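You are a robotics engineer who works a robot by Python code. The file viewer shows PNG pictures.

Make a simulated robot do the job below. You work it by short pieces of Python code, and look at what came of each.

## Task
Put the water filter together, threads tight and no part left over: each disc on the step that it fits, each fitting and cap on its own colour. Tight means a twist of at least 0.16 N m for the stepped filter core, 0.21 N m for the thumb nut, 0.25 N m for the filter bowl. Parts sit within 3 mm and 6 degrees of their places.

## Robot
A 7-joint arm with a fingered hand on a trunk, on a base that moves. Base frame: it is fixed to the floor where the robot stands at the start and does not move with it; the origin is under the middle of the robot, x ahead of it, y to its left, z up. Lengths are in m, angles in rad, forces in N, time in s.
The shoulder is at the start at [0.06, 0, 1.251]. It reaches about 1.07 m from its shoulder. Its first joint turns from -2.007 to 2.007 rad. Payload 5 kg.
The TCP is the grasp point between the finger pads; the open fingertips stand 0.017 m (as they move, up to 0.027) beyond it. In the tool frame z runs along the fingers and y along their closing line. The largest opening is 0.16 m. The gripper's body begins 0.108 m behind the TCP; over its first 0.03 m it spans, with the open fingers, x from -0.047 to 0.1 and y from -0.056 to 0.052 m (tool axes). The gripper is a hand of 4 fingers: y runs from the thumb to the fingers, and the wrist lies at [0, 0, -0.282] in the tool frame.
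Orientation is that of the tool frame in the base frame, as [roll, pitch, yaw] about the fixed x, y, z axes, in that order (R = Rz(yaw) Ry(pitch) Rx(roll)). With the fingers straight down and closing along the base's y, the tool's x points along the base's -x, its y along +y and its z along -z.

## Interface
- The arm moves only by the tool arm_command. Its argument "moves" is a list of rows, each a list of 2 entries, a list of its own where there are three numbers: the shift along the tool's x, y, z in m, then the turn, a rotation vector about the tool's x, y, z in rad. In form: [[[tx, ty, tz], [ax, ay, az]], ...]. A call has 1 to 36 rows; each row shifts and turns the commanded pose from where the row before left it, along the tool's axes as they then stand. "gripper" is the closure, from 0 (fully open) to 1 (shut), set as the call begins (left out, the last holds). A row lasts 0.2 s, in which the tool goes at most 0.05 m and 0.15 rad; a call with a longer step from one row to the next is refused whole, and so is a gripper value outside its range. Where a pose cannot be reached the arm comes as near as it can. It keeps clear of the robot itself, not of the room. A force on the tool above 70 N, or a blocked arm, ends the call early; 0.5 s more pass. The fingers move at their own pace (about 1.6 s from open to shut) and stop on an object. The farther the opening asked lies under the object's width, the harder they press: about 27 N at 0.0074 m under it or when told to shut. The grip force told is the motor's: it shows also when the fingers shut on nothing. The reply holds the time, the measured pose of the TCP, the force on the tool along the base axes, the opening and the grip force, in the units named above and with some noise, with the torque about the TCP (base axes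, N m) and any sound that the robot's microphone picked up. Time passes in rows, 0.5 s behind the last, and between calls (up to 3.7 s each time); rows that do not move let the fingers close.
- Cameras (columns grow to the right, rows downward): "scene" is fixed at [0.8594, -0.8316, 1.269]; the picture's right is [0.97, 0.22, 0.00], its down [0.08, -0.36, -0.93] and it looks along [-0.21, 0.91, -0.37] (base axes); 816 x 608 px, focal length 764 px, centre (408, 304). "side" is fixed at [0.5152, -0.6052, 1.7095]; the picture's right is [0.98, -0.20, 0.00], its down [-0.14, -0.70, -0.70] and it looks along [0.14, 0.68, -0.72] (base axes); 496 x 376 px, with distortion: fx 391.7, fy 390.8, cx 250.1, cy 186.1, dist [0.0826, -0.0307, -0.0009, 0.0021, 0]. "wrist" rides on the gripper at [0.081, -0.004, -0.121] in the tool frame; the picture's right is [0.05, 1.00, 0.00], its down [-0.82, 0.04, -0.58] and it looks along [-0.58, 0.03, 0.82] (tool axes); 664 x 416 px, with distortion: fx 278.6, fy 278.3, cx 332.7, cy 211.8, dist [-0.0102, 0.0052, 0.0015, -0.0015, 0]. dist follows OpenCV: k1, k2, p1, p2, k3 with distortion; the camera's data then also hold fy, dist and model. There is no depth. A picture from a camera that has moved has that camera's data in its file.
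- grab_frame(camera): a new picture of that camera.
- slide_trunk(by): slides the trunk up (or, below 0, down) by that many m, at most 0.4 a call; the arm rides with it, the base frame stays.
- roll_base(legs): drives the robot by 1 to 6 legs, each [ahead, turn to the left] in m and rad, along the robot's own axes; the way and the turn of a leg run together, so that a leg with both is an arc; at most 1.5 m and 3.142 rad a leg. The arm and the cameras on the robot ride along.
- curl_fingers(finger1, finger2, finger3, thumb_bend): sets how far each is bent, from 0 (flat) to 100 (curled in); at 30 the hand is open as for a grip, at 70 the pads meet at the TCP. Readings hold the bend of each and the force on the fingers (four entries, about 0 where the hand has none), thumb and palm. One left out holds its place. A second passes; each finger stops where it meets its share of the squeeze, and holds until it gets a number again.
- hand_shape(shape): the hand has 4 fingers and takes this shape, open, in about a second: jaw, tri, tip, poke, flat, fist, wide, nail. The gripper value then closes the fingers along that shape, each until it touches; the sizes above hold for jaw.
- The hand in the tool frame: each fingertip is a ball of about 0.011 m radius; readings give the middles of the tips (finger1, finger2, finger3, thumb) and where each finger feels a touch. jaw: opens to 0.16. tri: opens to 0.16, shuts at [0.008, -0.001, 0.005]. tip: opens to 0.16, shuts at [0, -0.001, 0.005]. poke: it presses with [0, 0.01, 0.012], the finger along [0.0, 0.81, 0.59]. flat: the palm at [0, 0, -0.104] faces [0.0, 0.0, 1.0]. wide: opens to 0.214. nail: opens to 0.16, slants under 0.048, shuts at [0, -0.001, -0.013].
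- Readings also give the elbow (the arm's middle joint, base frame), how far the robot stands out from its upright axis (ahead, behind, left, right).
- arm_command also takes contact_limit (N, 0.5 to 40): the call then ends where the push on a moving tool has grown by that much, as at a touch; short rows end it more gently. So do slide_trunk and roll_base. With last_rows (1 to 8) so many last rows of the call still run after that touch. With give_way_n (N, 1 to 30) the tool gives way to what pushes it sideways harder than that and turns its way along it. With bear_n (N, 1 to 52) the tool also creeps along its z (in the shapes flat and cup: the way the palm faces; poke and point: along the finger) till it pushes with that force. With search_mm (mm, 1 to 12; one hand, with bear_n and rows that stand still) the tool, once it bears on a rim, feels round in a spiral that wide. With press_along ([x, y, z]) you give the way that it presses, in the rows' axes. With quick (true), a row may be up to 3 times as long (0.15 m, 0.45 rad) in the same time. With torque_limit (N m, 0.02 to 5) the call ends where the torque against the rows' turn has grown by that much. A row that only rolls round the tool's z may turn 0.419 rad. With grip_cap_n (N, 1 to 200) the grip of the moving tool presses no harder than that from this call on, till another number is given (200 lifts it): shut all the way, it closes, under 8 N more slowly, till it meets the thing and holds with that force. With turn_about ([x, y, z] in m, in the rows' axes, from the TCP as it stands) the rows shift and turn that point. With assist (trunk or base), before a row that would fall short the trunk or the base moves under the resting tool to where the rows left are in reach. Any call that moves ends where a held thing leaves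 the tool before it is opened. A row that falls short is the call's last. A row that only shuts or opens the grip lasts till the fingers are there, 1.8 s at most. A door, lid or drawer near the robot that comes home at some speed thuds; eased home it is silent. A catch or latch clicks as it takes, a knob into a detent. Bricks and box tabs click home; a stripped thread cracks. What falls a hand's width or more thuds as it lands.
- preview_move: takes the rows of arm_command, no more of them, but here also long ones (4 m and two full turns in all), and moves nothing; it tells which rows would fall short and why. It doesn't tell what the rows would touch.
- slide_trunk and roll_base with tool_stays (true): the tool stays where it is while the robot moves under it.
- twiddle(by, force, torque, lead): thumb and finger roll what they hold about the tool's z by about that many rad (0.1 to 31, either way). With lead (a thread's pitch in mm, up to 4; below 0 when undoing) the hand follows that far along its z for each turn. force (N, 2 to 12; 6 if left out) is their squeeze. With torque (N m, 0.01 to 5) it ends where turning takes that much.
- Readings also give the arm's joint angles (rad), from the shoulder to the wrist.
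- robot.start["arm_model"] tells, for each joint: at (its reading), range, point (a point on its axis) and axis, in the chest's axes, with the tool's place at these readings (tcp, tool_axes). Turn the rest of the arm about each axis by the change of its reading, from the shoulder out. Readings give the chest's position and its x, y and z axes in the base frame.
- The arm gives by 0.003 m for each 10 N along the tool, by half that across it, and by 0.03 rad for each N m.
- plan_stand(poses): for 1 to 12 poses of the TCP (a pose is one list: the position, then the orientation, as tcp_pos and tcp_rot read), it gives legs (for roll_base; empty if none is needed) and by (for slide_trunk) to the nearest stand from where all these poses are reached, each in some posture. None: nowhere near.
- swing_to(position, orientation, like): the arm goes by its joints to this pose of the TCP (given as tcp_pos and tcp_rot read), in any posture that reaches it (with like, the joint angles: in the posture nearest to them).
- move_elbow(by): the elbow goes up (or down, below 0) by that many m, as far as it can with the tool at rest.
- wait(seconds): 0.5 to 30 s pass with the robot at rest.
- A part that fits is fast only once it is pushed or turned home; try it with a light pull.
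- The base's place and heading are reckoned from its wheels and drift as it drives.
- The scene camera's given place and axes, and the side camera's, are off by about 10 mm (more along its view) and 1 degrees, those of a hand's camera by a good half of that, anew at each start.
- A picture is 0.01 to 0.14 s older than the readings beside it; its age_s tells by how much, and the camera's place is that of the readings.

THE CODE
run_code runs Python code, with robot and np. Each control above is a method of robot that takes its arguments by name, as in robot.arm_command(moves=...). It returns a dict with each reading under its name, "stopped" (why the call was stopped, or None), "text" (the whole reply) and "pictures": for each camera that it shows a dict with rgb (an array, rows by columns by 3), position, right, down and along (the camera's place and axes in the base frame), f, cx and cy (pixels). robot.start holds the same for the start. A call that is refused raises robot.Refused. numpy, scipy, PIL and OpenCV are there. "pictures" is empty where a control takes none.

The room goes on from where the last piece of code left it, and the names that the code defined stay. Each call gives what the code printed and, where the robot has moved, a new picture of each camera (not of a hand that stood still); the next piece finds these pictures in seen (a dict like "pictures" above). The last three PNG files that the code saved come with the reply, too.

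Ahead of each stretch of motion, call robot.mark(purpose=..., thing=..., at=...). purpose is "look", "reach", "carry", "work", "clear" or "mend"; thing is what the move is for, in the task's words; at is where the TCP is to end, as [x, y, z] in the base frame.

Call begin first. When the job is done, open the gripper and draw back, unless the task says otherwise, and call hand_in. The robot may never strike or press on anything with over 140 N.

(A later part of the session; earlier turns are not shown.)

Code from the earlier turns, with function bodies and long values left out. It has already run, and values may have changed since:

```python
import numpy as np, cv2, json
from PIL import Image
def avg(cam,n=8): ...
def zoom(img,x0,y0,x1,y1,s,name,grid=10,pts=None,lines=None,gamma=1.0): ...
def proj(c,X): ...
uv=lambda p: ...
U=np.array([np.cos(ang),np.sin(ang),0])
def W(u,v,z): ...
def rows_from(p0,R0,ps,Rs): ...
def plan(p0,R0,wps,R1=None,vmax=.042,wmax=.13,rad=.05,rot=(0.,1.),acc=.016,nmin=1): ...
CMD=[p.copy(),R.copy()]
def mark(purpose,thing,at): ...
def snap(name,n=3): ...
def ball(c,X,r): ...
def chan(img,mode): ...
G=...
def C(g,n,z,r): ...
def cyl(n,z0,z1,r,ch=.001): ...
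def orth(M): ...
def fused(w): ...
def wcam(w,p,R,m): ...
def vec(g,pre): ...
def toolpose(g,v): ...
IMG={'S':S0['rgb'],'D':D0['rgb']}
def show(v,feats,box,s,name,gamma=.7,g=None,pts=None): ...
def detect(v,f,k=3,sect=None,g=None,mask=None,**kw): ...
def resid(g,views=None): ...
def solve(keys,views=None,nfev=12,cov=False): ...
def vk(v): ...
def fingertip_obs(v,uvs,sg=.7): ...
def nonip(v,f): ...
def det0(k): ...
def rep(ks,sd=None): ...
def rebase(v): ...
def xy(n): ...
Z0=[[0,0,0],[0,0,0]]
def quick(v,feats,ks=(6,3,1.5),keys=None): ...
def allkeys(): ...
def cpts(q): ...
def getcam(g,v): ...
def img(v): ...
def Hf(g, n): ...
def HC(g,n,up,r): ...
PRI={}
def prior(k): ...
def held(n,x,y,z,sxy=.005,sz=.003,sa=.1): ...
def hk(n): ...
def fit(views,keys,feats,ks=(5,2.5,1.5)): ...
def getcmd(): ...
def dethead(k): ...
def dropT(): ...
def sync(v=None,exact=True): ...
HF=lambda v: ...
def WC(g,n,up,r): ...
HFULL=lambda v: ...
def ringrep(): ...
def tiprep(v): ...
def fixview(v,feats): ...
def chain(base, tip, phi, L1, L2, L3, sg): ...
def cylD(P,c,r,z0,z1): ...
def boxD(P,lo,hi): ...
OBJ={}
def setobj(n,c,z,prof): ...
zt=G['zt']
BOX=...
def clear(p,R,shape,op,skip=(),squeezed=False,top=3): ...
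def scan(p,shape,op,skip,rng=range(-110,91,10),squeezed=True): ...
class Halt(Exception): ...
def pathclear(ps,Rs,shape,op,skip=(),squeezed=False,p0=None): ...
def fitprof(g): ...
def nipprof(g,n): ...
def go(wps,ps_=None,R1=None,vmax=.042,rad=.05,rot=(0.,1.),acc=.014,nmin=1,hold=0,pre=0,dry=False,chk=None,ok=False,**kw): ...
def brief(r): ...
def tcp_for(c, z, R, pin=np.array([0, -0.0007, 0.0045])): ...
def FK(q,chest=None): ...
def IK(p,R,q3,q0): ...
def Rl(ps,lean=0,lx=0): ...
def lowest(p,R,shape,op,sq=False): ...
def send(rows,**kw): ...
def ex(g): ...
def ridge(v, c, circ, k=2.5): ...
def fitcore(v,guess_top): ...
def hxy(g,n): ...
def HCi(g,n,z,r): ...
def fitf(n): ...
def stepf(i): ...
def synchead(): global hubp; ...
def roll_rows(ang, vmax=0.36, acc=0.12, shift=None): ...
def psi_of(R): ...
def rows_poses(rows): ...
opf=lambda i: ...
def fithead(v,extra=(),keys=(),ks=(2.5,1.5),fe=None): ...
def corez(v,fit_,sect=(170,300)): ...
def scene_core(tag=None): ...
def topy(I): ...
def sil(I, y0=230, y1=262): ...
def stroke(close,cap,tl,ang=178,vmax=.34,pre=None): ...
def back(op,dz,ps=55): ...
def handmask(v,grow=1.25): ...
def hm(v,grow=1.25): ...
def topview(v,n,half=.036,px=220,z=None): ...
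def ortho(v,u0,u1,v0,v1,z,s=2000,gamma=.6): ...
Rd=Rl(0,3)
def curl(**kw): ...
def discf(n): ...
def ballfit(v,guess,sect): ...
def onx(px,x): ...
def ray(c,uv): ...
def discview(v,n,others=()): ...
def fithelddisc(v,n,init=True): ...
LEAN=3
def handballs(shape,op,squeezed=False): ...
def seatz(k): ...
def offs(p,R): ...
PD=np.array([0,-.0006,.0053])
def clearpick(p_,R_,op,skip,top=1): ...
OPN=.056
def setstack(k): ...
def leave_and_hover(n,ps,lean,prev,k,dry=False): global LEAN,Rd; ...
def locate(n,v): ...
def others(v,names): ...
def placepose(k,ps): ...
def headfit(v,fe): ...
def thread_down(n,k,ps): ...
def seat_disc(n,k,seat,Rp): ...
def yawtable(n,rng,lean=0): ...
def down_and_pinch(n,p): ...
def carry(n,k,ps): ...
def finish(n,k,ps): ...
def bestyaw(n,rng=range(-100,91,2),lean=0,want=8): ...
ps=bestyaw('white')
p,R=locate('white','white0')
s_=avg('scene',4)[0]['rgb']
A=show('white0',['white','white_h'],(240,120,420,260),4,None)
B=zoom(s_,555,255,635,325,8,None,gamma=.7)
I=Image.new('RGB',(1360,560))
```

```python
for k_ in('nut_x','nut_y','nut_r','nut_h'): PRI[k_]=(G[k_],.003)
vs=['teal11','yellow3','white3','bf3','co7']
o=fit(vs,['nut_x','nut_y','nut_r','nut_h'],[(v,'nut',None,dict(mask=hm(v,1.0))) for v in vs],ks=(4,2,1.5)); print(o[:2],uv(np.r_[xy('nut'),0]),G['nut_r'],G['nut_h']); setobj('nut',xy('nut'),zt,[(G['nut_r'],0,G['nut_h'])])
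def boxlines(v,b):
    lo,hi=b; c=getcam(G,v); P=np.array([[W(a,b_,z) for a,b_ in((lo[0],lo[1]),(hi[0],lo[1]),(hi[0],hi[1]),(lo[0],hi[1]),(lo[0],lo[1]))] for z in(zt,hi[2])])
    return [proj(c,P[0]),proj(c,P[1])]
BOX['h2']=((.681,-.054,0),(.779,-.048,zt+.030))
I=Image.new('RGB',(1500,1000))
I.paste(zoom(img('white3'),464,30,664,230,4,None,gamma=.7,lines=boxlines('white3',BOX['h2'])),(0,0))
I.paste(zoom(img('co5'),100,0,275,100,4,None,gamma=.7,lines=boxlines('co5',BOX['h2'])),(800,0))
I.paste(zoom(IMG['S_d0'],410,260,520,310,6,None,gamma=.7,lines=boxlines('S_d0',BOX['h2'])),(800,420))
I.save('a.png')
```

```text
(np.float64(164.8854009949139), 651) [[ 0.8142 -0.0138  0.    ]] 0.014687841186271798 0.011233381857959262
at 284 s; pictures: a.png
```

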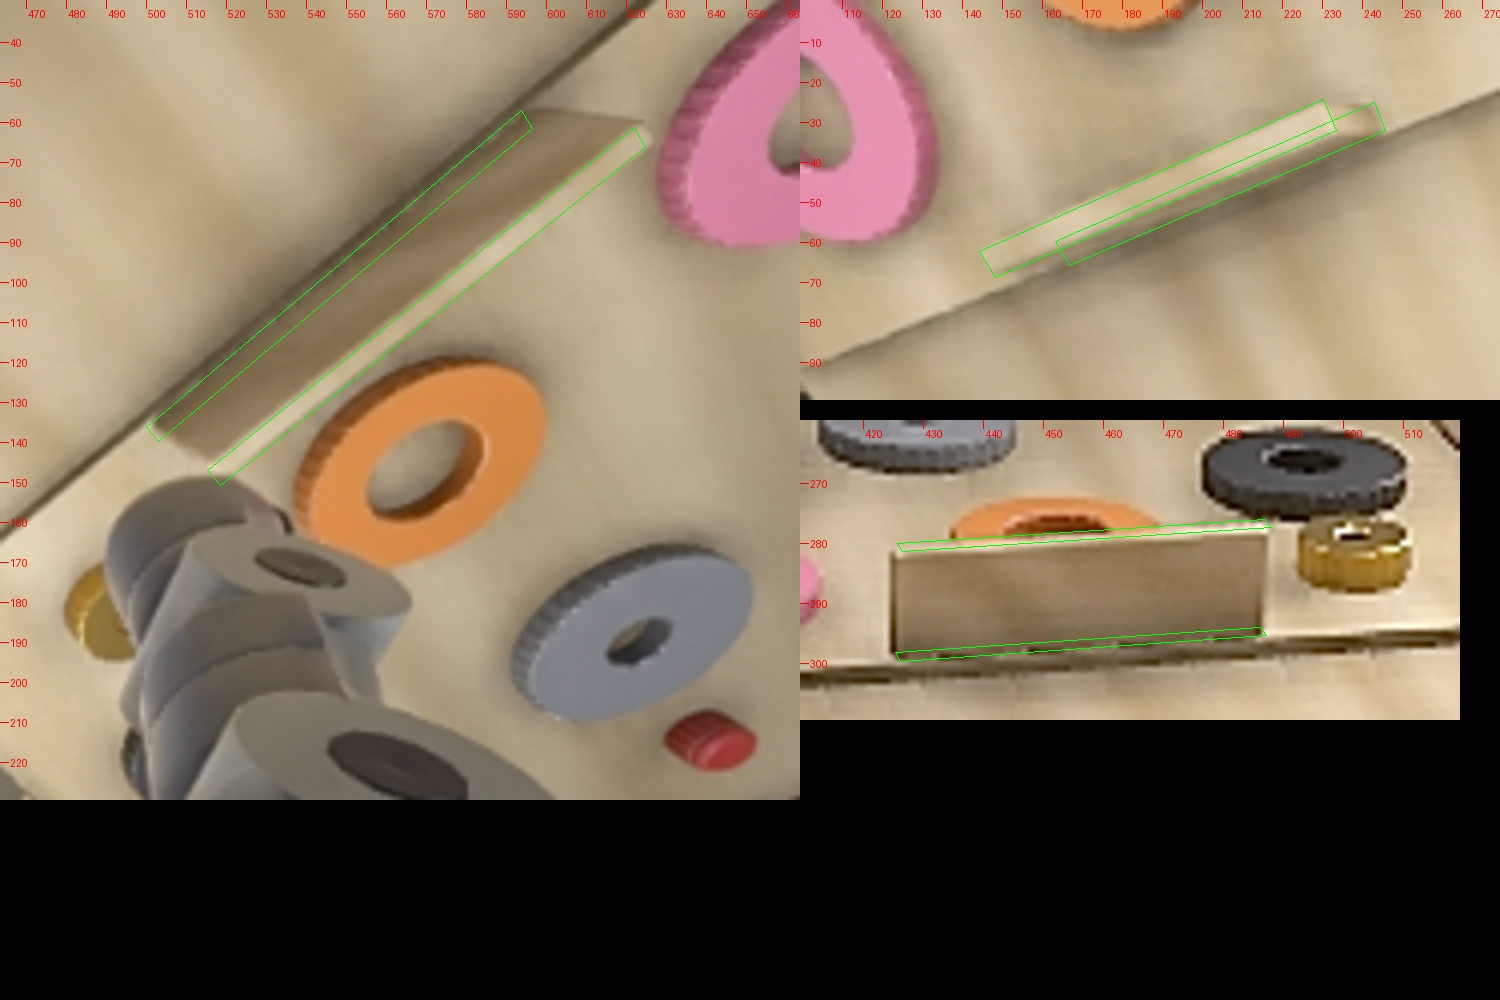

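```python
import inspect
BOX['h2']=((.679,-.054,0),(.779,-.048,zt+.030))
ps=bestyaw('orange')
yawtable('orange',range(20,80,4))
yawtable('orange',range(-110,-60,6))
print(OBJ.keys()); print(BOX)
```

```text
orange (54, [(6.8, 'nut', 'th'), (8.6, 'h2', 'th')])
20 [(-10.6, 'h2', 'th'), (-9.0, 'gray', 'f3'), (20.7, 'rcap', 'f3')]
24 [(-10.4, 'h2', 'th'), (-9.0, 'gray', 'f3'), (22.2, 'rcap', 'f3')]
28 [(-9.4, 'h2', 'th'), (-9.0, 'gray', 'f3'), (26.0, 'rcap', 'f3')]
32 [(-9.0, 'gray', 'f3'), (-7.8, 'h2', 'th'), (23.5, 'nut', 'th')]
36 [(-9.0, 'gray', 'f3'), (-5.7, 'h2', 'th'), (20.1, 'nut', 'th')]
40 [(-7.0, 'gray', 'f3'), (-3.3, 'h2', 'th'), (16.7, 'nut', 'th')]
44 [(-0.7, 'h2', 'th'), (-0.1, 'gray', 'f3'), (13.5, 'nut', 'th')]
48 [(2.7, 'h2', 'th'), (7.3, 'gray', 'f3'), (10.5, 'nut', 'th')]
52 [(6.5, 'h2', 'th'), (7.9, 'nut', 'th'), (14.6, 'gray', 'f3')]
56 [(5.8, 'nut', 'th'), (10.6, 'h2', 'th'), (14.5, 'pink', 'f1')]
60 [(4.3, 'nut', 'th'), (7.5, 'pink', 'f1'), (14.9, 'h2', 'th')]
64 [(0.7, 'pink', 'f1'), (3.4, 'nut', 'th'), (16.6, 'rimF', 'f1')]
68 [(-5.7, 'pink', 'f1'), (3.0, 'nut', 'th'), (15.2, 'rimF', 'f1')]
72 [(-9.0, 'pink', 'f1'), (3.1, 'nut', 'th'), (14.3, 'rimF', 'f1')]
76 [(-9.0, 'pink', 'f1'), (3.0, 'nut', 'th'), (14.0, 'rimF', 'f1')]
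-110 [(1.8, 'nut', 'f2'), (4.7, 'rimB', 'f1'), (17.7, 'pink', 'th')]
-104 [(2.1, 'nut', 'f2'), (4.3, 'rimB', 'f1'), (13.0, 'black', 'f1')]
-98 [(3.3, 'nut', 'f2'), (3.5, 'black', 'f1'), (4.6, 'rimB', 'f1')]
-92 [(-5.2, 'black', 'f1'), (5.7, 'rimB', 'f1'), (6.2, 'nut', 'f2')]
-86 [(-9.0, 'black', 'f1'), (5.2, 'rimB', 'f3'), (8.9, 'pink', 'th')]
-80 [(-9.0, 'black', 'f1'), (4.4, 'rimB', 'f3'), (8.8, 'pink', 'th')]
-74 [(-9.0, 'black', 'f1'), (4.3, 'rimB', 'f3'), (9.1, 'pink', 'th')]
-68 [(-9.0, 'black', 'f1'), (5.0, 'rimB', 'f3'), (10.2, 'pink', 'th')]
-62 [(-5.4, 'black', 'f3'), (6.6, 'rimB', 'f3'), (12.4, 'pink', 'th')]
dict_keys(['bowl', 'bcap', 'gcap', 'orange', 'pink', 'black', 'red', 'gray', 'brown', 'nut', 'rcap', 'collar', 'bport', 'gport', 'gfit', 'bfit', 'core', 'stack'])
{'pane': ((0.981, -2, 0), (2, 2, 3)), 'post': ((0.955, -0.51, 0), (2, -0.42, 3)), 'wall': ((0.89, 0.14, 0), (2, 2, 3)), 'plate': ((np.float64(0.8322540972952547), np.float64(-0.30553361063868906), 0), (np.float64(0.9401304341390645), np.float64(-0.11059544221678415), np.float64(0.8679693974492224))), 'h1': ((0.683, 0.312, 0), (0.79, 0.327, np.float64(0.8784608436612984))), 'h2': ((0.679, -0.054, 0), (0.779, -0.048, np.float64(0.8764608436612984))), 'h3': ((0.735, -0.332, 0), (0.84, -0.32, np.float64(0.8764608436612984))), 'h4': ((0.728, -0.7, 0), (0.83, -0.688, np.float64(0.8764608436612984))), 'rails': ((0.68, -0.425, 0), (0.78, -0.355, np.float64(0.8544608436612984))), 'rimF': ((0.581, -0.055, 0), (0.589, 0.33, np.float64(0.8514608436612984))), 'rimB': ((0.874, -0.055, 0), (0.882, 0.33, np.float64(0.8514608436612984)))}
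at 284 s; pictures: none, as the robot has not moved
```

```python
from PIL import Image
for c,fn in [('scene','a.png'),('side','b.png'),('wrist','c.png')]:
    r_=robot.grab_frame(camera=c); im=r_['pictures'][c]['rgb']
    I=Image.fromarray(im); I=I.resize((int(I.width*1.6),int(I.height*1.6)),Image.LANCZOS); I.save(fn)
```

```text
at 284 s; pictures: a.png, b.png, c.png
```

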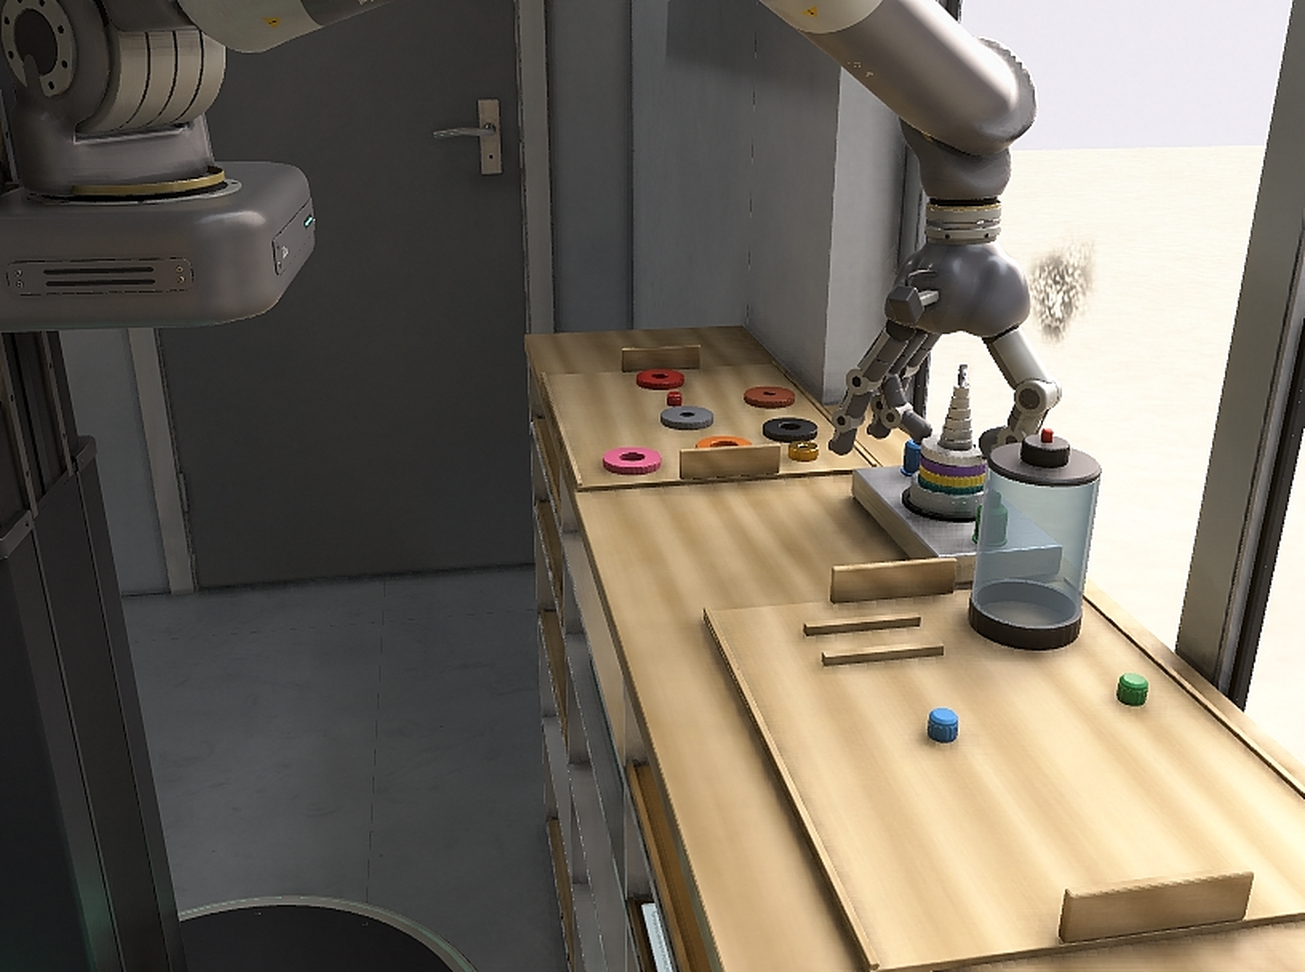

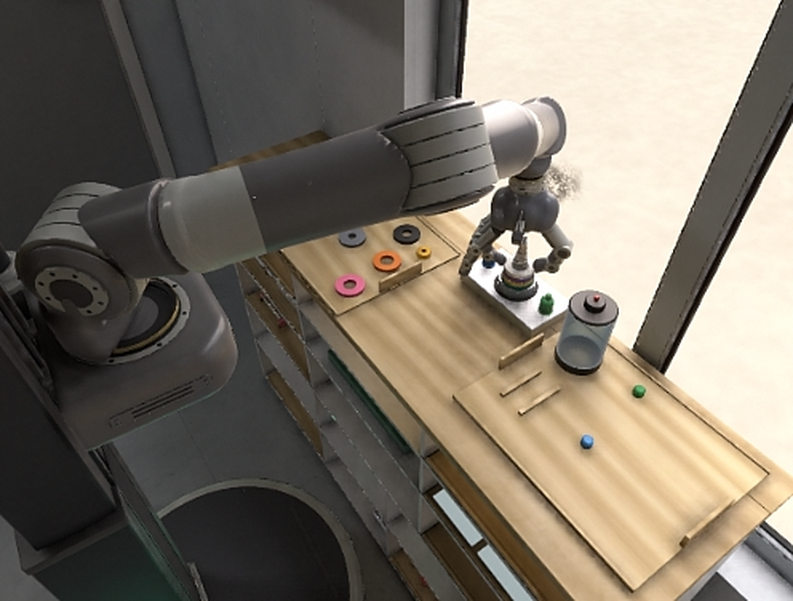

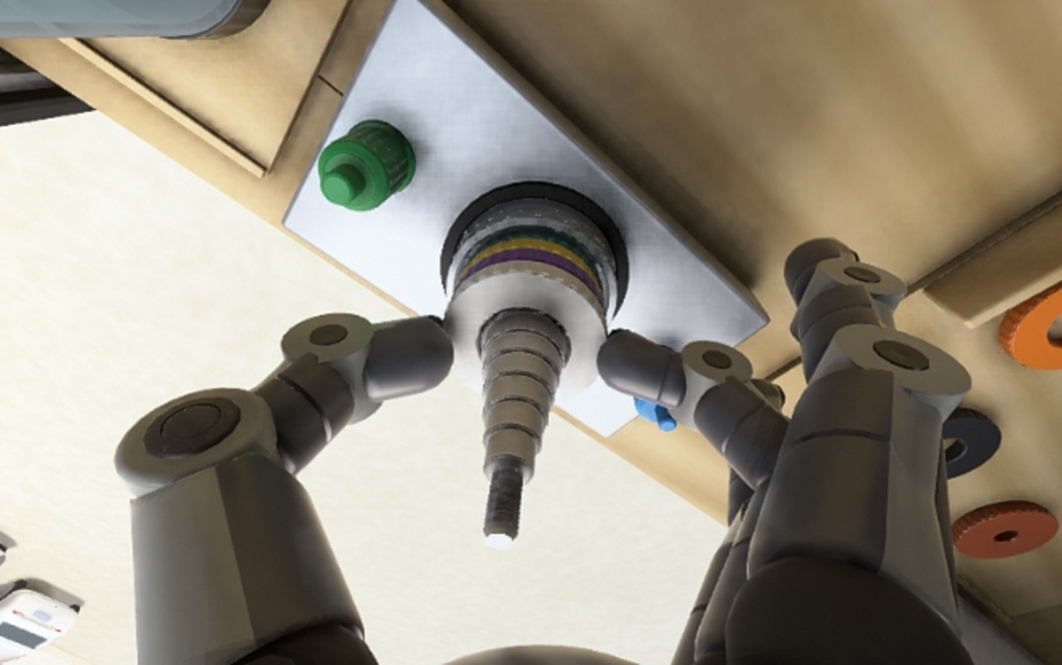

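```python
CMD[:]=getcmd()
leave_and_hover('orange',54,0,'white',4,dry=True)
r=leave_and_hover('orange',54,0,'white',4)
p,R=locate('orange','orange0')
yawtable('orange',[50,52,54,56,58])
show('orange0',['orange','orange_h','nut','pink','gray'],(0,0,664,416),2,'a.png')
```

```text
14 rows; clearance [(11.4, 'orange', 'th', 14), (13.1, 'h2', 'th', 14), (13.7, 'core', 'f2', 1), (19.0, 'nut', 'th', 14)]
every row is in reach
t 284.6 stop:  | tcp [0.8914 0.1812 0.9232] uv [ 0.8855 -0.2081] psi 36.0 tilt [ 0.0532 -0.031 ] | d_cmd [-0.3  0.8  0.5]
   F [-0.1, 1.2, 0.0] M [-0.01, 0.0, -0.02] open 0.0541 grip 0.1 ff [0.0, 0.0, 0.0, 0.0, 0.0, 0.1] j7 -1.957
   tips [[0.0302, 0.1064, -0.0008], [0.0006, 0.0373, -0.0061], [-0.03, 0.1052, 0.0002], [0.0001, -0.0397, -0.0071]] {}
14 rows; clearance [(11.4, 'orange', 'th', 14), (13.1, 'h2', 'th', 14), (14.6, 'core', 'th', 1), (19.0, 'nut', 'th', 14)]
every row is in reach
t 287.9 stop:  | tcp [0.6652 0.32   0.8685] uv [0.7381 0.0126] psi 53.9 tilt [0.0018 0.0007] | d_cmd [-0.4  1.3  0.2]
   F [-0.3, 0.6, 0.1] M [0.01, -0.03, 0.02] open 0.0562 grip 0.0 ff [0.1, 0.0, 0.0, 0.0, 0.0, 0.0] j7 -1.587
   tips [[0.0293, 0.1217, -0.0122], [0.0003, 0.0381, -0.0067], [-0.0305, 0.125, -0.0149], [0.0004, -0.0403, -0.0085]] {}
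orange (np.float64(11.204425462649777), 90) moved [ 0.7 -0.8] hole r 14.33 tool-CMD [-0.8  0.2  0.3] disc in tool [ 0.8 -2.2 22.1]
50 [(3.7, 'h2', 'th'), (9.2, 'nut', 'th'), (10.9, 'gray', 'f3')]
52 [(5.7, 'h2', 'th'), (8.0, 'nut', 'th'), (14.6, 'gray', 'f3')]
54 [(6.8, 'nut', 'th'), (7.7, 'h2', 'th'), (16.9, 'pink', 'f1')]
56 [(5.8, 'nut', 'th'), (9.8, 'h2', 'th'), (13.4, 'pink', 'f1')]
58 [(4.9, 'nut', 'th'), (9.9, 'pink', 'f1'), (11.9, 'h2', 'th')]
at 288 s; pictures: scene, wrist, side, a.png
```

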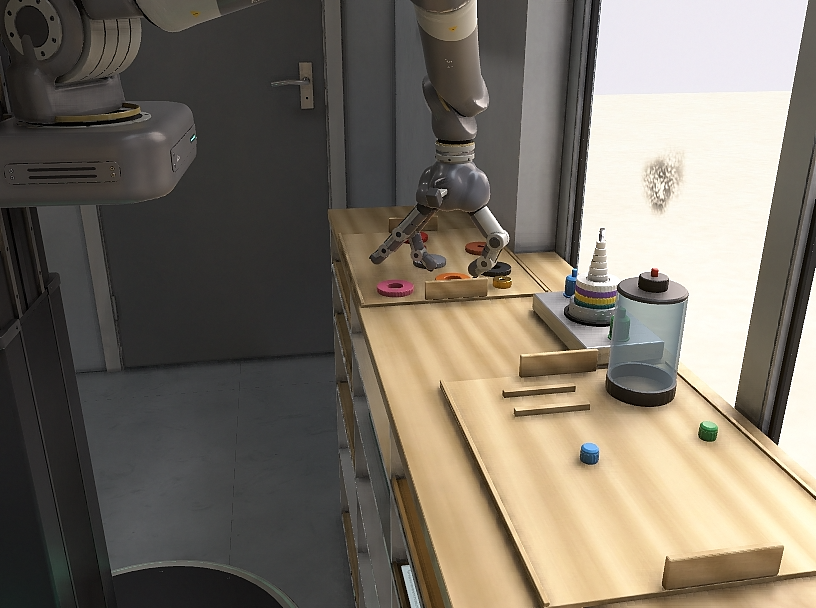

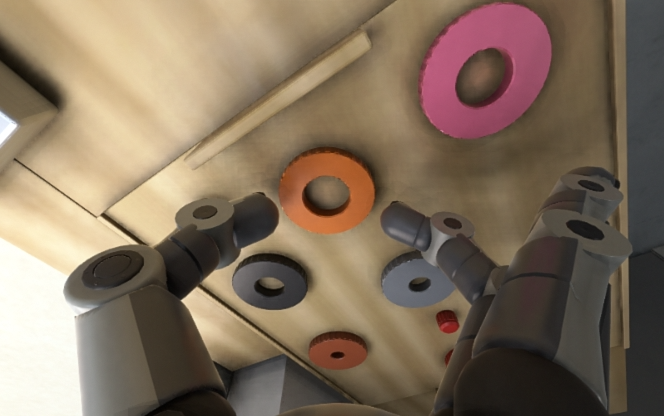

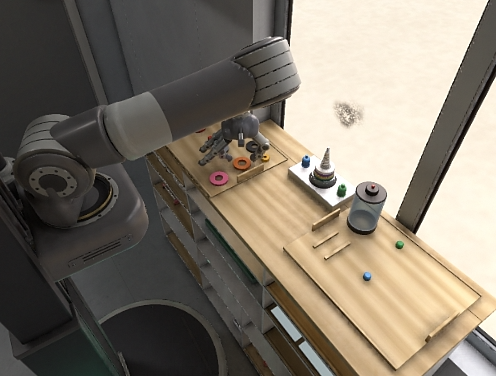

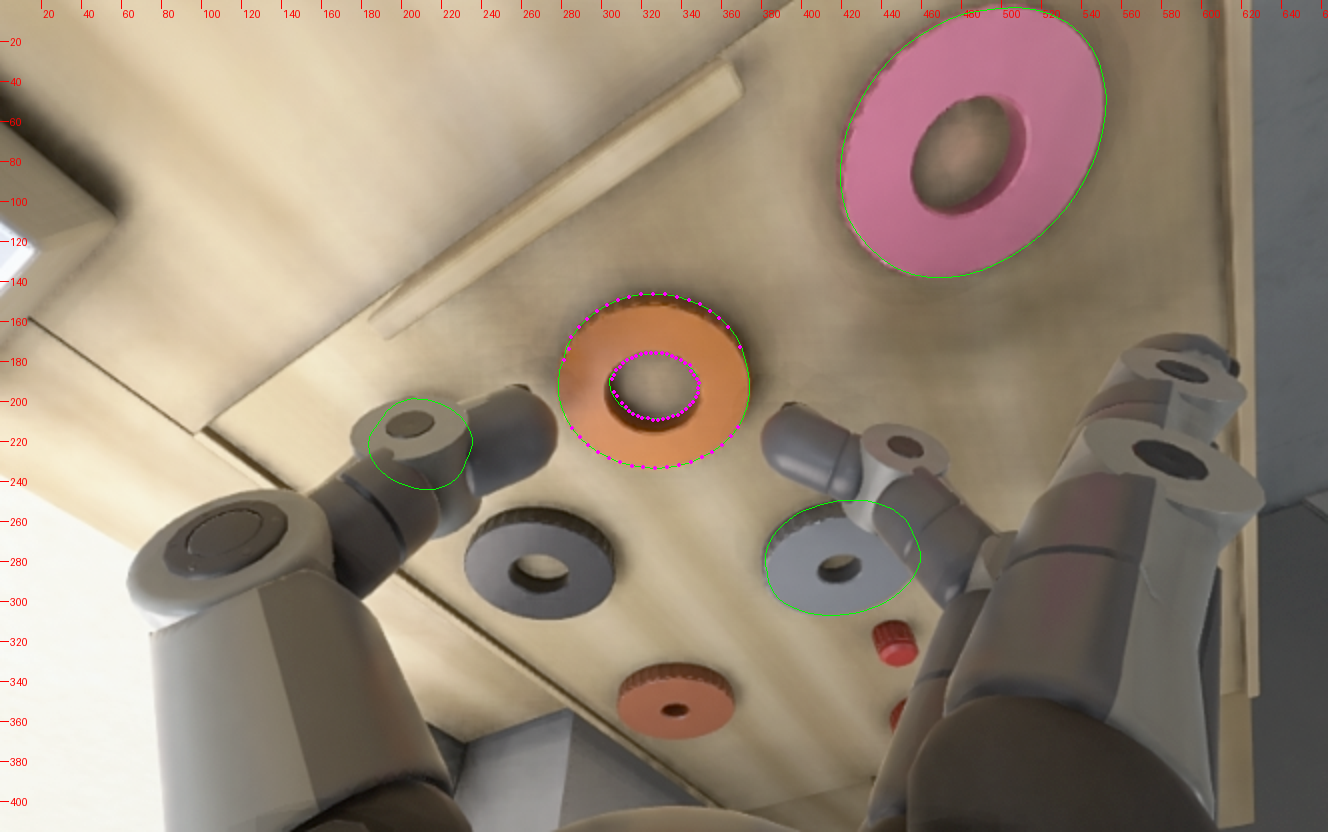

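```python
def down_and_pinch(n,p):
    pd=tcp_for(xy(n),zt,Rd,PD); CMD[0]=CMD[0]+(p-CMD[0])*[.8,.8,1]
    r=go([pd+[0,0,.0115],pd-[0,0,.002]],vmax=.0034,acc=.0034,rad=.002,contact_limit=3)
    p,R=discview(n+'1',n); d=R.T@(np.r_[xy(n),zt]-p)
    if not(abs(d[0])<.003 and abs(d[1]+.0006)<.002 and d[2]<.0068): raise Halt('not down round the disc')
    CMD[:]=getcmd()
    r=send([[list(CMD[1].T@np.array([0,0,-.001])),[0,0,0]]]*3+[Z0]*3,gripper=1-.034/.16,grip_cap_n=9); ff=r['finger forces']
    if not(min(ff[1],ff[4])>1.8 and .0445<r['opening']<.055): raise Halt('doubtful pinch')
    held('hw',0,-.0007,d[2],sxy=.003,sz=.0003,sa=.06); G['hw_a']=.015; G['hw_b']=np.radians(LEAN); PRI['hw_b']=(G['hw_b'],.06)
    return d
gap=finish('orange',4,40)
```

```text
t 289.7 stop: stopped in row 6: the force on the tool changed by as much as was asked; the commanded pos | tcp [0.6674 0.318  0.8522] uv [0.7392 0.0099] psi 53.9 tilt [0.0037 0.0003] | d_cmd [1.1 0.1 2.4]
   F [0.2, 0.1, -0.1] M [0.01, -0.02, -0.05] open 0.0556 grip 0.1 ff [0.1, 0.0, 0.0, 0.1, 0.6, 0.0] j7 -1.576
   tips [[0.0293, 0.1217, -0.0122], [0.0003, 0.0381, -0.0067], [-0.0305, 0.125, -0.0149], [0.0004, -0.0403, -0.0085]] {'touch': [None, None, None, [0.0038, -0.0371, 0.0053]]}
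(np.float64(12.488808491023708), 65) tool-CMD [-0.8 -0.2 -0.2] disc in tool [ 0.1 -0.2  5.5]
t 291.0 stop:  | tcp [0.6671 0.318  0.8507] uv [0.7389 0.01  ] psi 53.8 tilt [-0.0021  0.0025] | d_cmd [0.2 0.  1.5]
   F [-0.1, -0.9, 2.9] M [0.01, 0.24, -0.04] open 0.0516 grip 5.4 ff [1.0, 2.7, 0.7, 0.0, 2.6, 0.0] j7 -1.581
   tips [[0.0296, 0.1116, -0.0032], [0.0002, 0.0337, -0.0093], [-0.0298, 0.1117, -0.0048], [0.0005, -0.0388, -0.0107]] {'mean force': [-0.54, 0.04, 3.4], 'touch': [[0.0292, 0.1119, 0.0056], [0.0004, 0.027, -0.0047], [-0.0295, 0.1107, 0.0047], [0.0002, -0.0286, -0.0041]]}
15 rows [(8.7, 'pink', 'f1', 1), (11.1, 'gray', 'f3', 1), (12.2, 'h2', 'th', 1), (20.9, 'nut', 'th', 1)] every row is in reach
t 294.5 stop:  | tcp [0.8927 0.1818 1.0072] uv [ 0.8869 -0.2081] psi 40.1 tilt [-0.0122  0.0013] | d_cmd [ 1.3  0.1 -0.1]
   F [0.4, -0.5, -0.2] M [0.02, -0.01, 0.0] open 0.0494 grip 8.6 ff [0.0, 8.2, 0.0, 0.1, 7.7, 0.0] j7 -2.21
   tips [[0.0306, 0.0954, 0.0055], [0.0005, 0.0328, -0.0112], [-0.03, 0.0947, 0.0042], [0.0004, -0.0367, -0.0131]] {'touch': [None, [-0.0039, 0.0277, -0.0008], None, [-0.0038, -0.0283, -0.0006]]}
held (np.float64(21.50893874425739), 84) {'x': (np.float64(-0.64), np.float64(0.19)), 'y': (np.float64(-0.5), np.float64(0.09)), 'z': (np.float64(5.58), np.float64(0.26)), 'a': (np.float64(-6.32), np.float64(11.54)), 'b': (np.float64(-38.71), np.float64(9.11))}
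orange3 (np.float64(13.33409219415624), 108) head moved [np.float64(0.28), np.float64(0.1), np.float64(1.17)] tool-CMD [ 0.   0.1 -0.4]
hub uv 0.8864939567562216 -0.2080897836583908 ang -0.008498572447451202 core_z 0.0
   disc-hub xy [-0.2   0.67] bottom above plate 133.3 tilt [-1. 40.]
6 rows; clearance [(14.2, 'core', 'th', 6), (20.1, 'stack', 'f2', 6), (26.2, 'pane', 'body', 3), (34.0, 'bfit', 'f3', 6)]
every row is in reach
t 296.0 stop:  | tcp [0.8915 0.1813 0.9403] uv [ 0.8856 -0.208 ] psi 40.1 tilt [-0.0056 -0.0228] | d_cmd [-0.1 -0.   0.4]
   F [0.9, -0.3, -0.1] M [0.03, 0.03, 0.02] open 0.0494 grip 8.4 ff [0.1, 8.1, 0.0, 0.1, 7.7, 0.0] j7 -2.133
   tips [[0.0297, 0.094, 0.0048], [0.0003, 0.034, -0.011], [-0.03, 0.0947, 0.0042], [0.0004, -0.0367, -0.0131]] {'touch': [None, [-0.0036, 0.0278, -0.0009], None, [-0.0035, -0.0275, -0.0015]]}
orange4 (np.float64(7.751363756835971), 74) tool-CMD [-0.32  0.13 -0.75] hub in tool [-0.52 -0.87 -0.01] {}
   disc-hub xy [-0.31  0.14] bottom above plate 65.5 tilt [ 6. 16.]
t 297.3 stop: stopped in row 4: the force on the tool changed by as much as was asked; the commanded pos | tcp [0.8925 0.1813 0.936 ] uv [ 0.8866 -0.2084] psi 40.1 tilt [-0.0021 -0.02  ] | d_cmd [ 0.9 -0.  10.1]
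   F [0.0, -0.1, 0.3] M [0.02, -0.03, 0.01] open 0.0465 grip 9.2 ff [0.0, 7.4, 0.1, 0.1, 7.1, 0.0] j7 -2.131
   tips [[0.0297, 0.094, 0.0048], [0.0001, 0.0336, -0.0111], [-0.03, 0.0947, 0.0042], [0.0004, -0.0367, -0.0131]] {'touch': [None, [-0.0031, 0.0268, -0.0009], None, [-0.0044, -0.029, -0.001]]}
orange5 (np.float64(7.746087220198369), 74) tool-CMD [-0.58  0.25 -1.72] hub in tool [-0.19 -0.33 -0.  ] {}
   disc-hub xy [0.32 0.23] bottom above plate 60.7 tilt [ 7. 18.]
   gap to seat 6.9
at 297 s; pictures: scene, wrist, side, a.png
```

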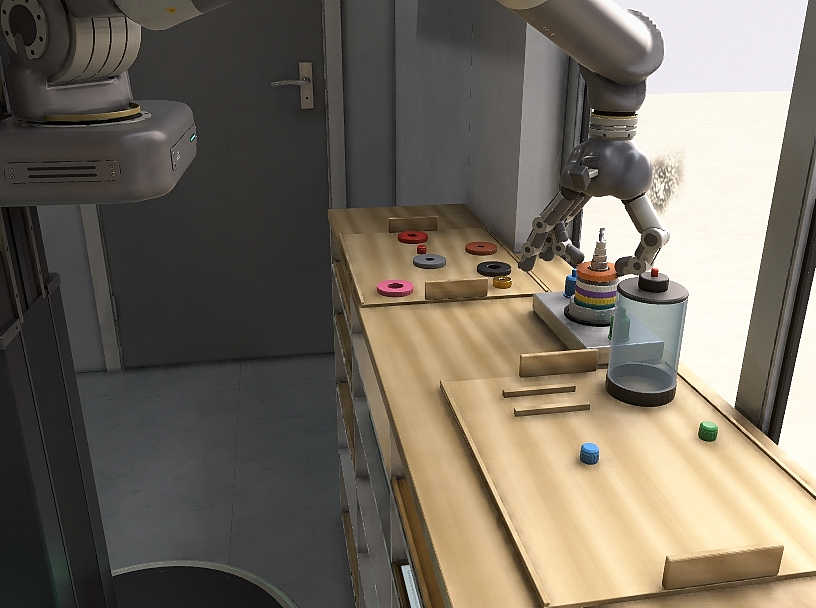

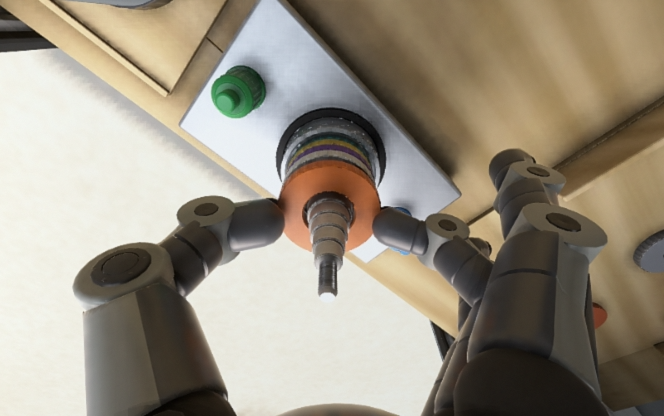

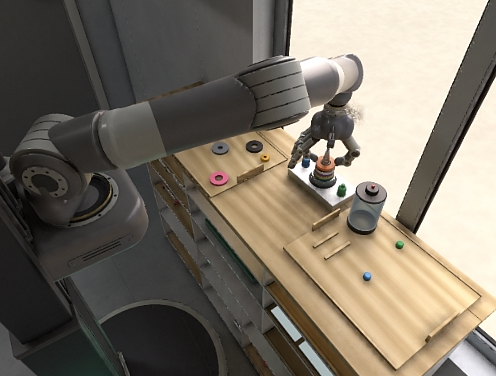

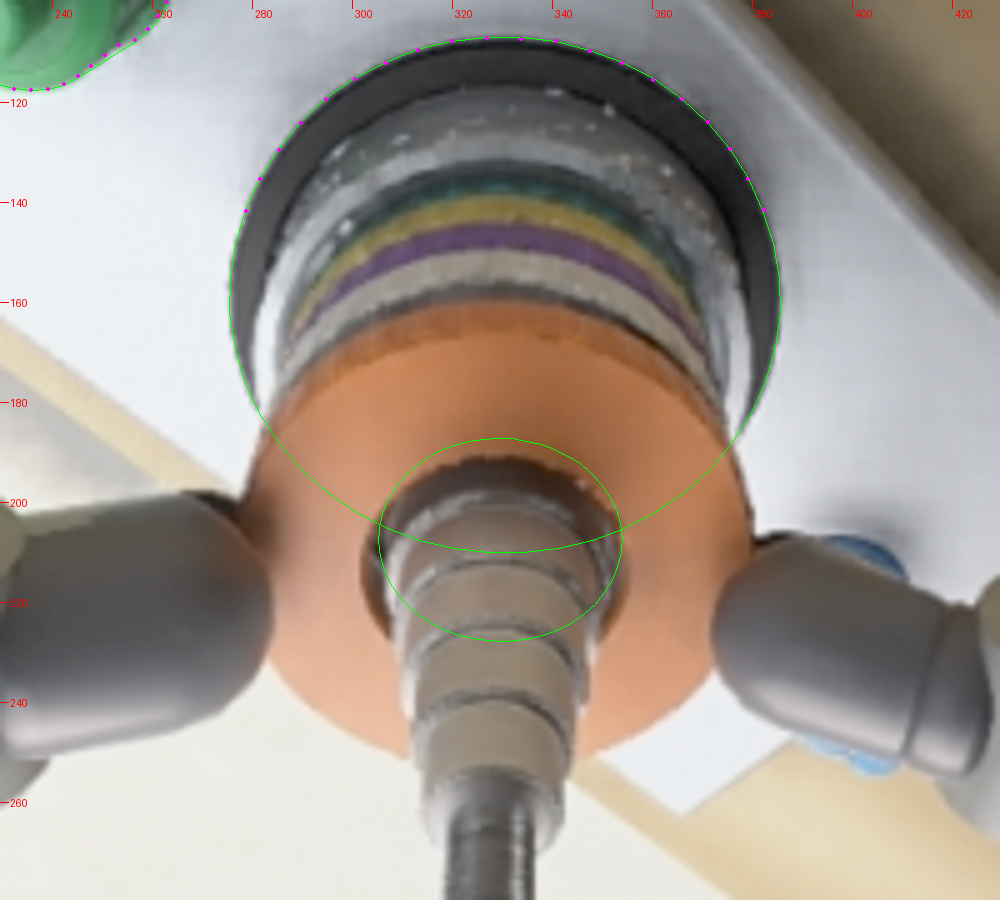

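```python
fithelddisc('orange5','orange',False)
p,R=toolpose(G,'orange5'); c=offs(p,R)
zoom('scene',(540,210,670,340),7,'b.png') if False else None
```

```text
held (np.float64(21.766992804587563), 74) {'x': (np.float64(-0.44), np.float64(0.21)), 'y': (np.float64(-0.82), np.float64(0.09)), 'z': (np.float64(5.49), np.float64(0.26)), 'a': (np.float64(23.89), np.float64(9.36)), 'b': (np.float64(-49.43), np.float64(7.27))}
   disc-hub xy [ 0.53 -0.09] bottom above plate 60.8 tilt [39. 15.]
at 297 s; pictures: none, as the robot has not moved
```

```python
def seat_more(n,k,gap,lim=4.):
    CMD[:]=getcmd()
    r=go([CMD[0]-[0,0,gap+.0015]],vmax=.003,acc=.003,contact_limit=lim)
    v=n+'6'; snap(v); p,R=fithead(v,fe=[('rs',[(195,345)]),('mg',)]); c=offs(p,R); gap=c[2]-seatz(k); print('   gap to seat',round(gap*1e3,1))
    show(v,['rs','mg','step%d'%k],(230,100,430,280),5,'a.png')
    q,_=avg('scene',6); zoom(q['rgb'],540,210,670,340,7,'b.png')
    return gap
gap=seat_more('orange',4,gap)
```

```text
t 298.8 stop: stopped in row 3: the force on the tool changed by as much as was asked; the commanded pos | tcp [0.8923 0.1824 0.9279] uv [ 0.8868 -0.2073] psi 40.1 tilt [-0.0039 -0.0191] | d_cmd [0.3 1.1 0.7]
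   F [-0.5, -0.6, 1.0] M [0.01, 0.01, -0.04] open 0.0465 grip 9.0 ff [0.0, 8.7, 0.0, 0.1, 8.2, 0.0] j7 -2.124
   tips [[0.0297, 0.094, 0.0048], [0.0005, 0.032, -0.012], [-0.03, 0.0947, 0.0042], [-0.0002, -0.037, -0.0119]] {'touch': [None, [-0.0004, 0.0275, -0.0012], None, [-0.0018, -0.0287, -0.001]]}
orange6 (np.float64(8.743454383818094), 73) tool-CMD [-0.8  -0.34 -0.76] hub in tool [ 0.09 -0.93  0.01] {}
   disc-hub xy [0.09 0.42] bottom above plate 53.7 tilt [37. 15.]
   gap to seat -0.1
at 299 s; pictures: scene, wrist, side, a.png, b.png
```

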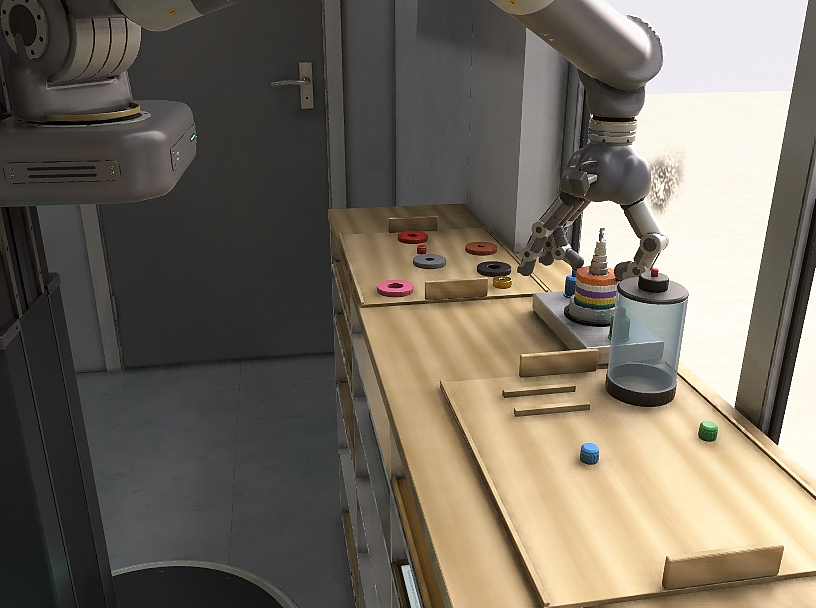

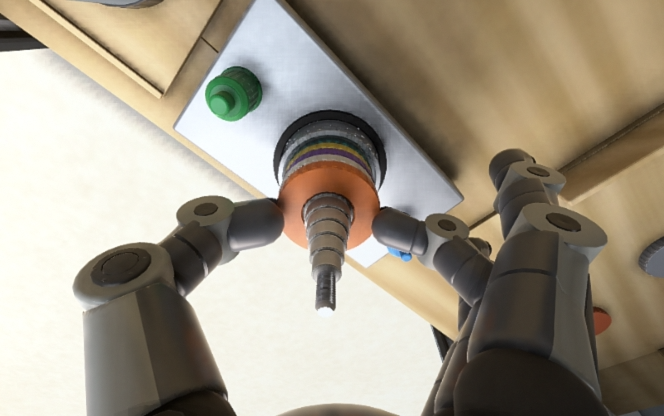

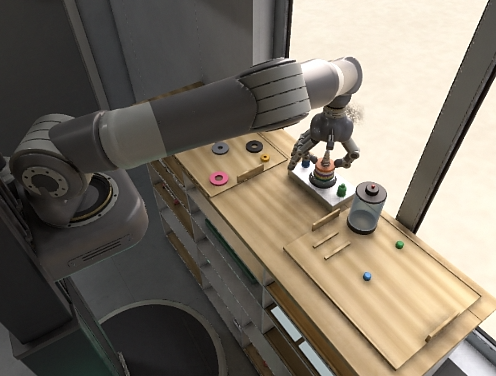

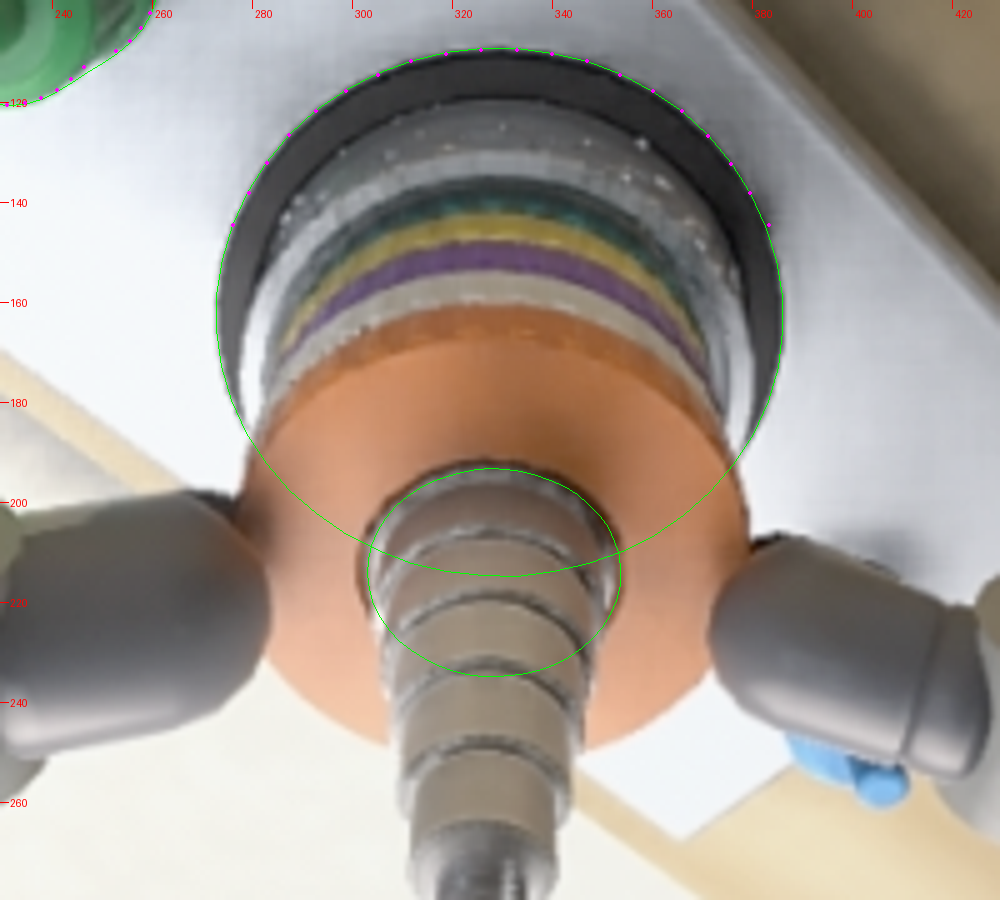

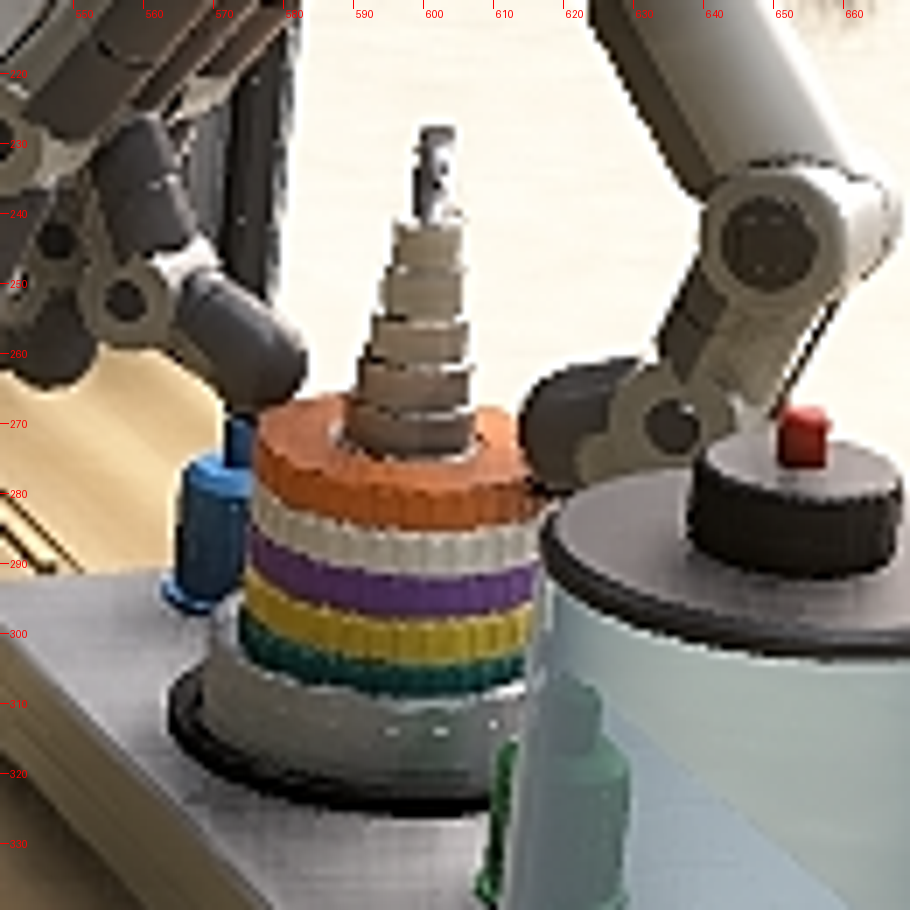

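```python
def seat_disc(n,k,seat,Rp):
    mark('work',n+' disc',seat)
    r=go([seat+[0,0,.0105],seat-[0,0,.0013]],R1=Rp,vmax=.003,acc=.003,rad=.001,contact_limit=3.8)
    v=n+'5'; snap(v); p,R=fithead(v,fe=[('rs',[(195,345)]),('mg',)]); c=offs(p,R); gap=c[2]-seatz(k); print('   gap to seat',round(gap*1e3,1))
    return gap
ps=bestyaw('pink'); yawtable('pink',range(-20,40,5))
```

```text
pink (2, [(9.8, 'rimF', 'f1'), (16.4, 'gray', 'f3')])
-20 [(-9.0, 'gray', 'f3'), (21.4, 'rimF', 'th'), (38.8, 'h2', 'th')]
-15 [(-8.6, 'gray', 'f3'), (25.1, 'rimF', 'th'), (35.4, 'h2', 'th')]
-10 [(-3.9, 'gray', 'f3'), (28.9, 'rimF', 'th'), (31.9, 'h2', 'th')]
-5 [(3.7, 'gray', 'f3'), (23.0, 'rimF', 'f1'), (28.4, 'h2', 'th')]
0 [(12.6, 'gray', 'f3'), (13.3, 'rimF', 'f1'), (24.5, 'h2', 'th')]
5 [(5.4, 'rimF', 'f1'), (19.9, 'h2', 'th'), (22.3, 'gray', 'f3')]
10 [(2.3, 'rimF', 'f1'), (15.0, 'h2', 'th'), (32.2, 'gray', 'f3')]
15 [(2.6, 'rimF', 'f1'), (9.9, 'h2', 'th'), (42.3, 'gray', 'f3')]
20 [(4.5, 'h2', 'th'), (7.3, 'rimF', 'f1'), (52.5, 'gray', 'f3')]
25 [(-0.8, 'h2', 'th'), (14.3, 'rimF', 'f1'), (62.6, 'gray', 'f3')]
30 [(-6.0, 'h2', 'th'), (8.3, 'rimF', 'f3'), (72.6, 'gray', 'f3')]
35 [(-10.1, 'h2', 'th'), (2.7, 'rimF', 'f3'), (82.5, 'gray', 'f3')]
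at 299 s; pictures: none, as the robot has not moved
```

```python
CMD[:]=getcmd()
r=leave_and_hover('pink',2,0,'orange',5)
p,R=locate('pink','pink0')
yawtable('pink',[0,2,4])
show('pink0',['pink','pink_h','nut','gray'],(0,0,664,416),2,'a.png')
```

```text
t 299.7 stop:  | tcp [0.8923 0.1821 0.9317] uv [ 0.8867 -0.2076] psi 40.1 tilt [-0.0021 -0.02  ] | d_cmd [ 0.4  0.6 -0.3]
   F [0.6, 0.2, 0.3] M [0.02, 0.02, -0.03] open 0.0523 grip 0.0 ff [0.1, 0.0, 0.0, 0.1, 0.1, 0.1] j7 -2.128
   tips [[0.0298, 0.1007, 0.0021], [0.0, 0.0375, -0.0069], [-0.0301, 0.1012, 0.0009], [0.0004, -0.041, -0.0069]] {}
15 rows; clearance [(11.4, 'pink', 'th', 15), (15.9, 'core', 'th', 1), (22.8, 'rimF', 'f1', 15), (23.1, 'h2', 'th', 15)]
every row is in reach
t 303.1 stop:  | tcp [0.5818 0.2647 0.8678] uv [ 0.6392 -0.0028] psi 2.1 tilt [-0.0061  0.001 ] | d_cmd [-0.4  0.7 -0.5]
   F [0.1, 0.4, -0.7] M [0.01, -0.01, 0.01] open 0.0558 grip 0.0 ff [0.0, 0.0, 0.0, 0.1, 0.1, 0.1] j7 -0.403
   tips [[0.0297, 0.1244, -0.0145], [0.0002, 0.0393, -0.0047], [-0.0299, 0.1241, -0.015], [-0.0003, -0.0398, -0.0084]] {}
pink (np.float64(8.644383989555886), 94) moved [-0.4 -0.3] hole r 12.69 tool-CMD [-0.8  0.4 -1.5] disc in tool [-0.1 -1.5 20.3]
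0 [(12.8, 'rimF', 'f1'), (13.2, 'gray', 'f3'), (25.0, 'h2', 'th')]
2 [(9.4, 'rimF', 'f1'), (17.0, 'gray', 'f3'), (23.2, 'h2', 'th')]
4 [(6.4, 'rimF', 'f1'), (20.8, 'gray', 'f3'), (21.3, 'h2', 'th')]
at 303 s; pictures: scene, wrist, side, a.png
```

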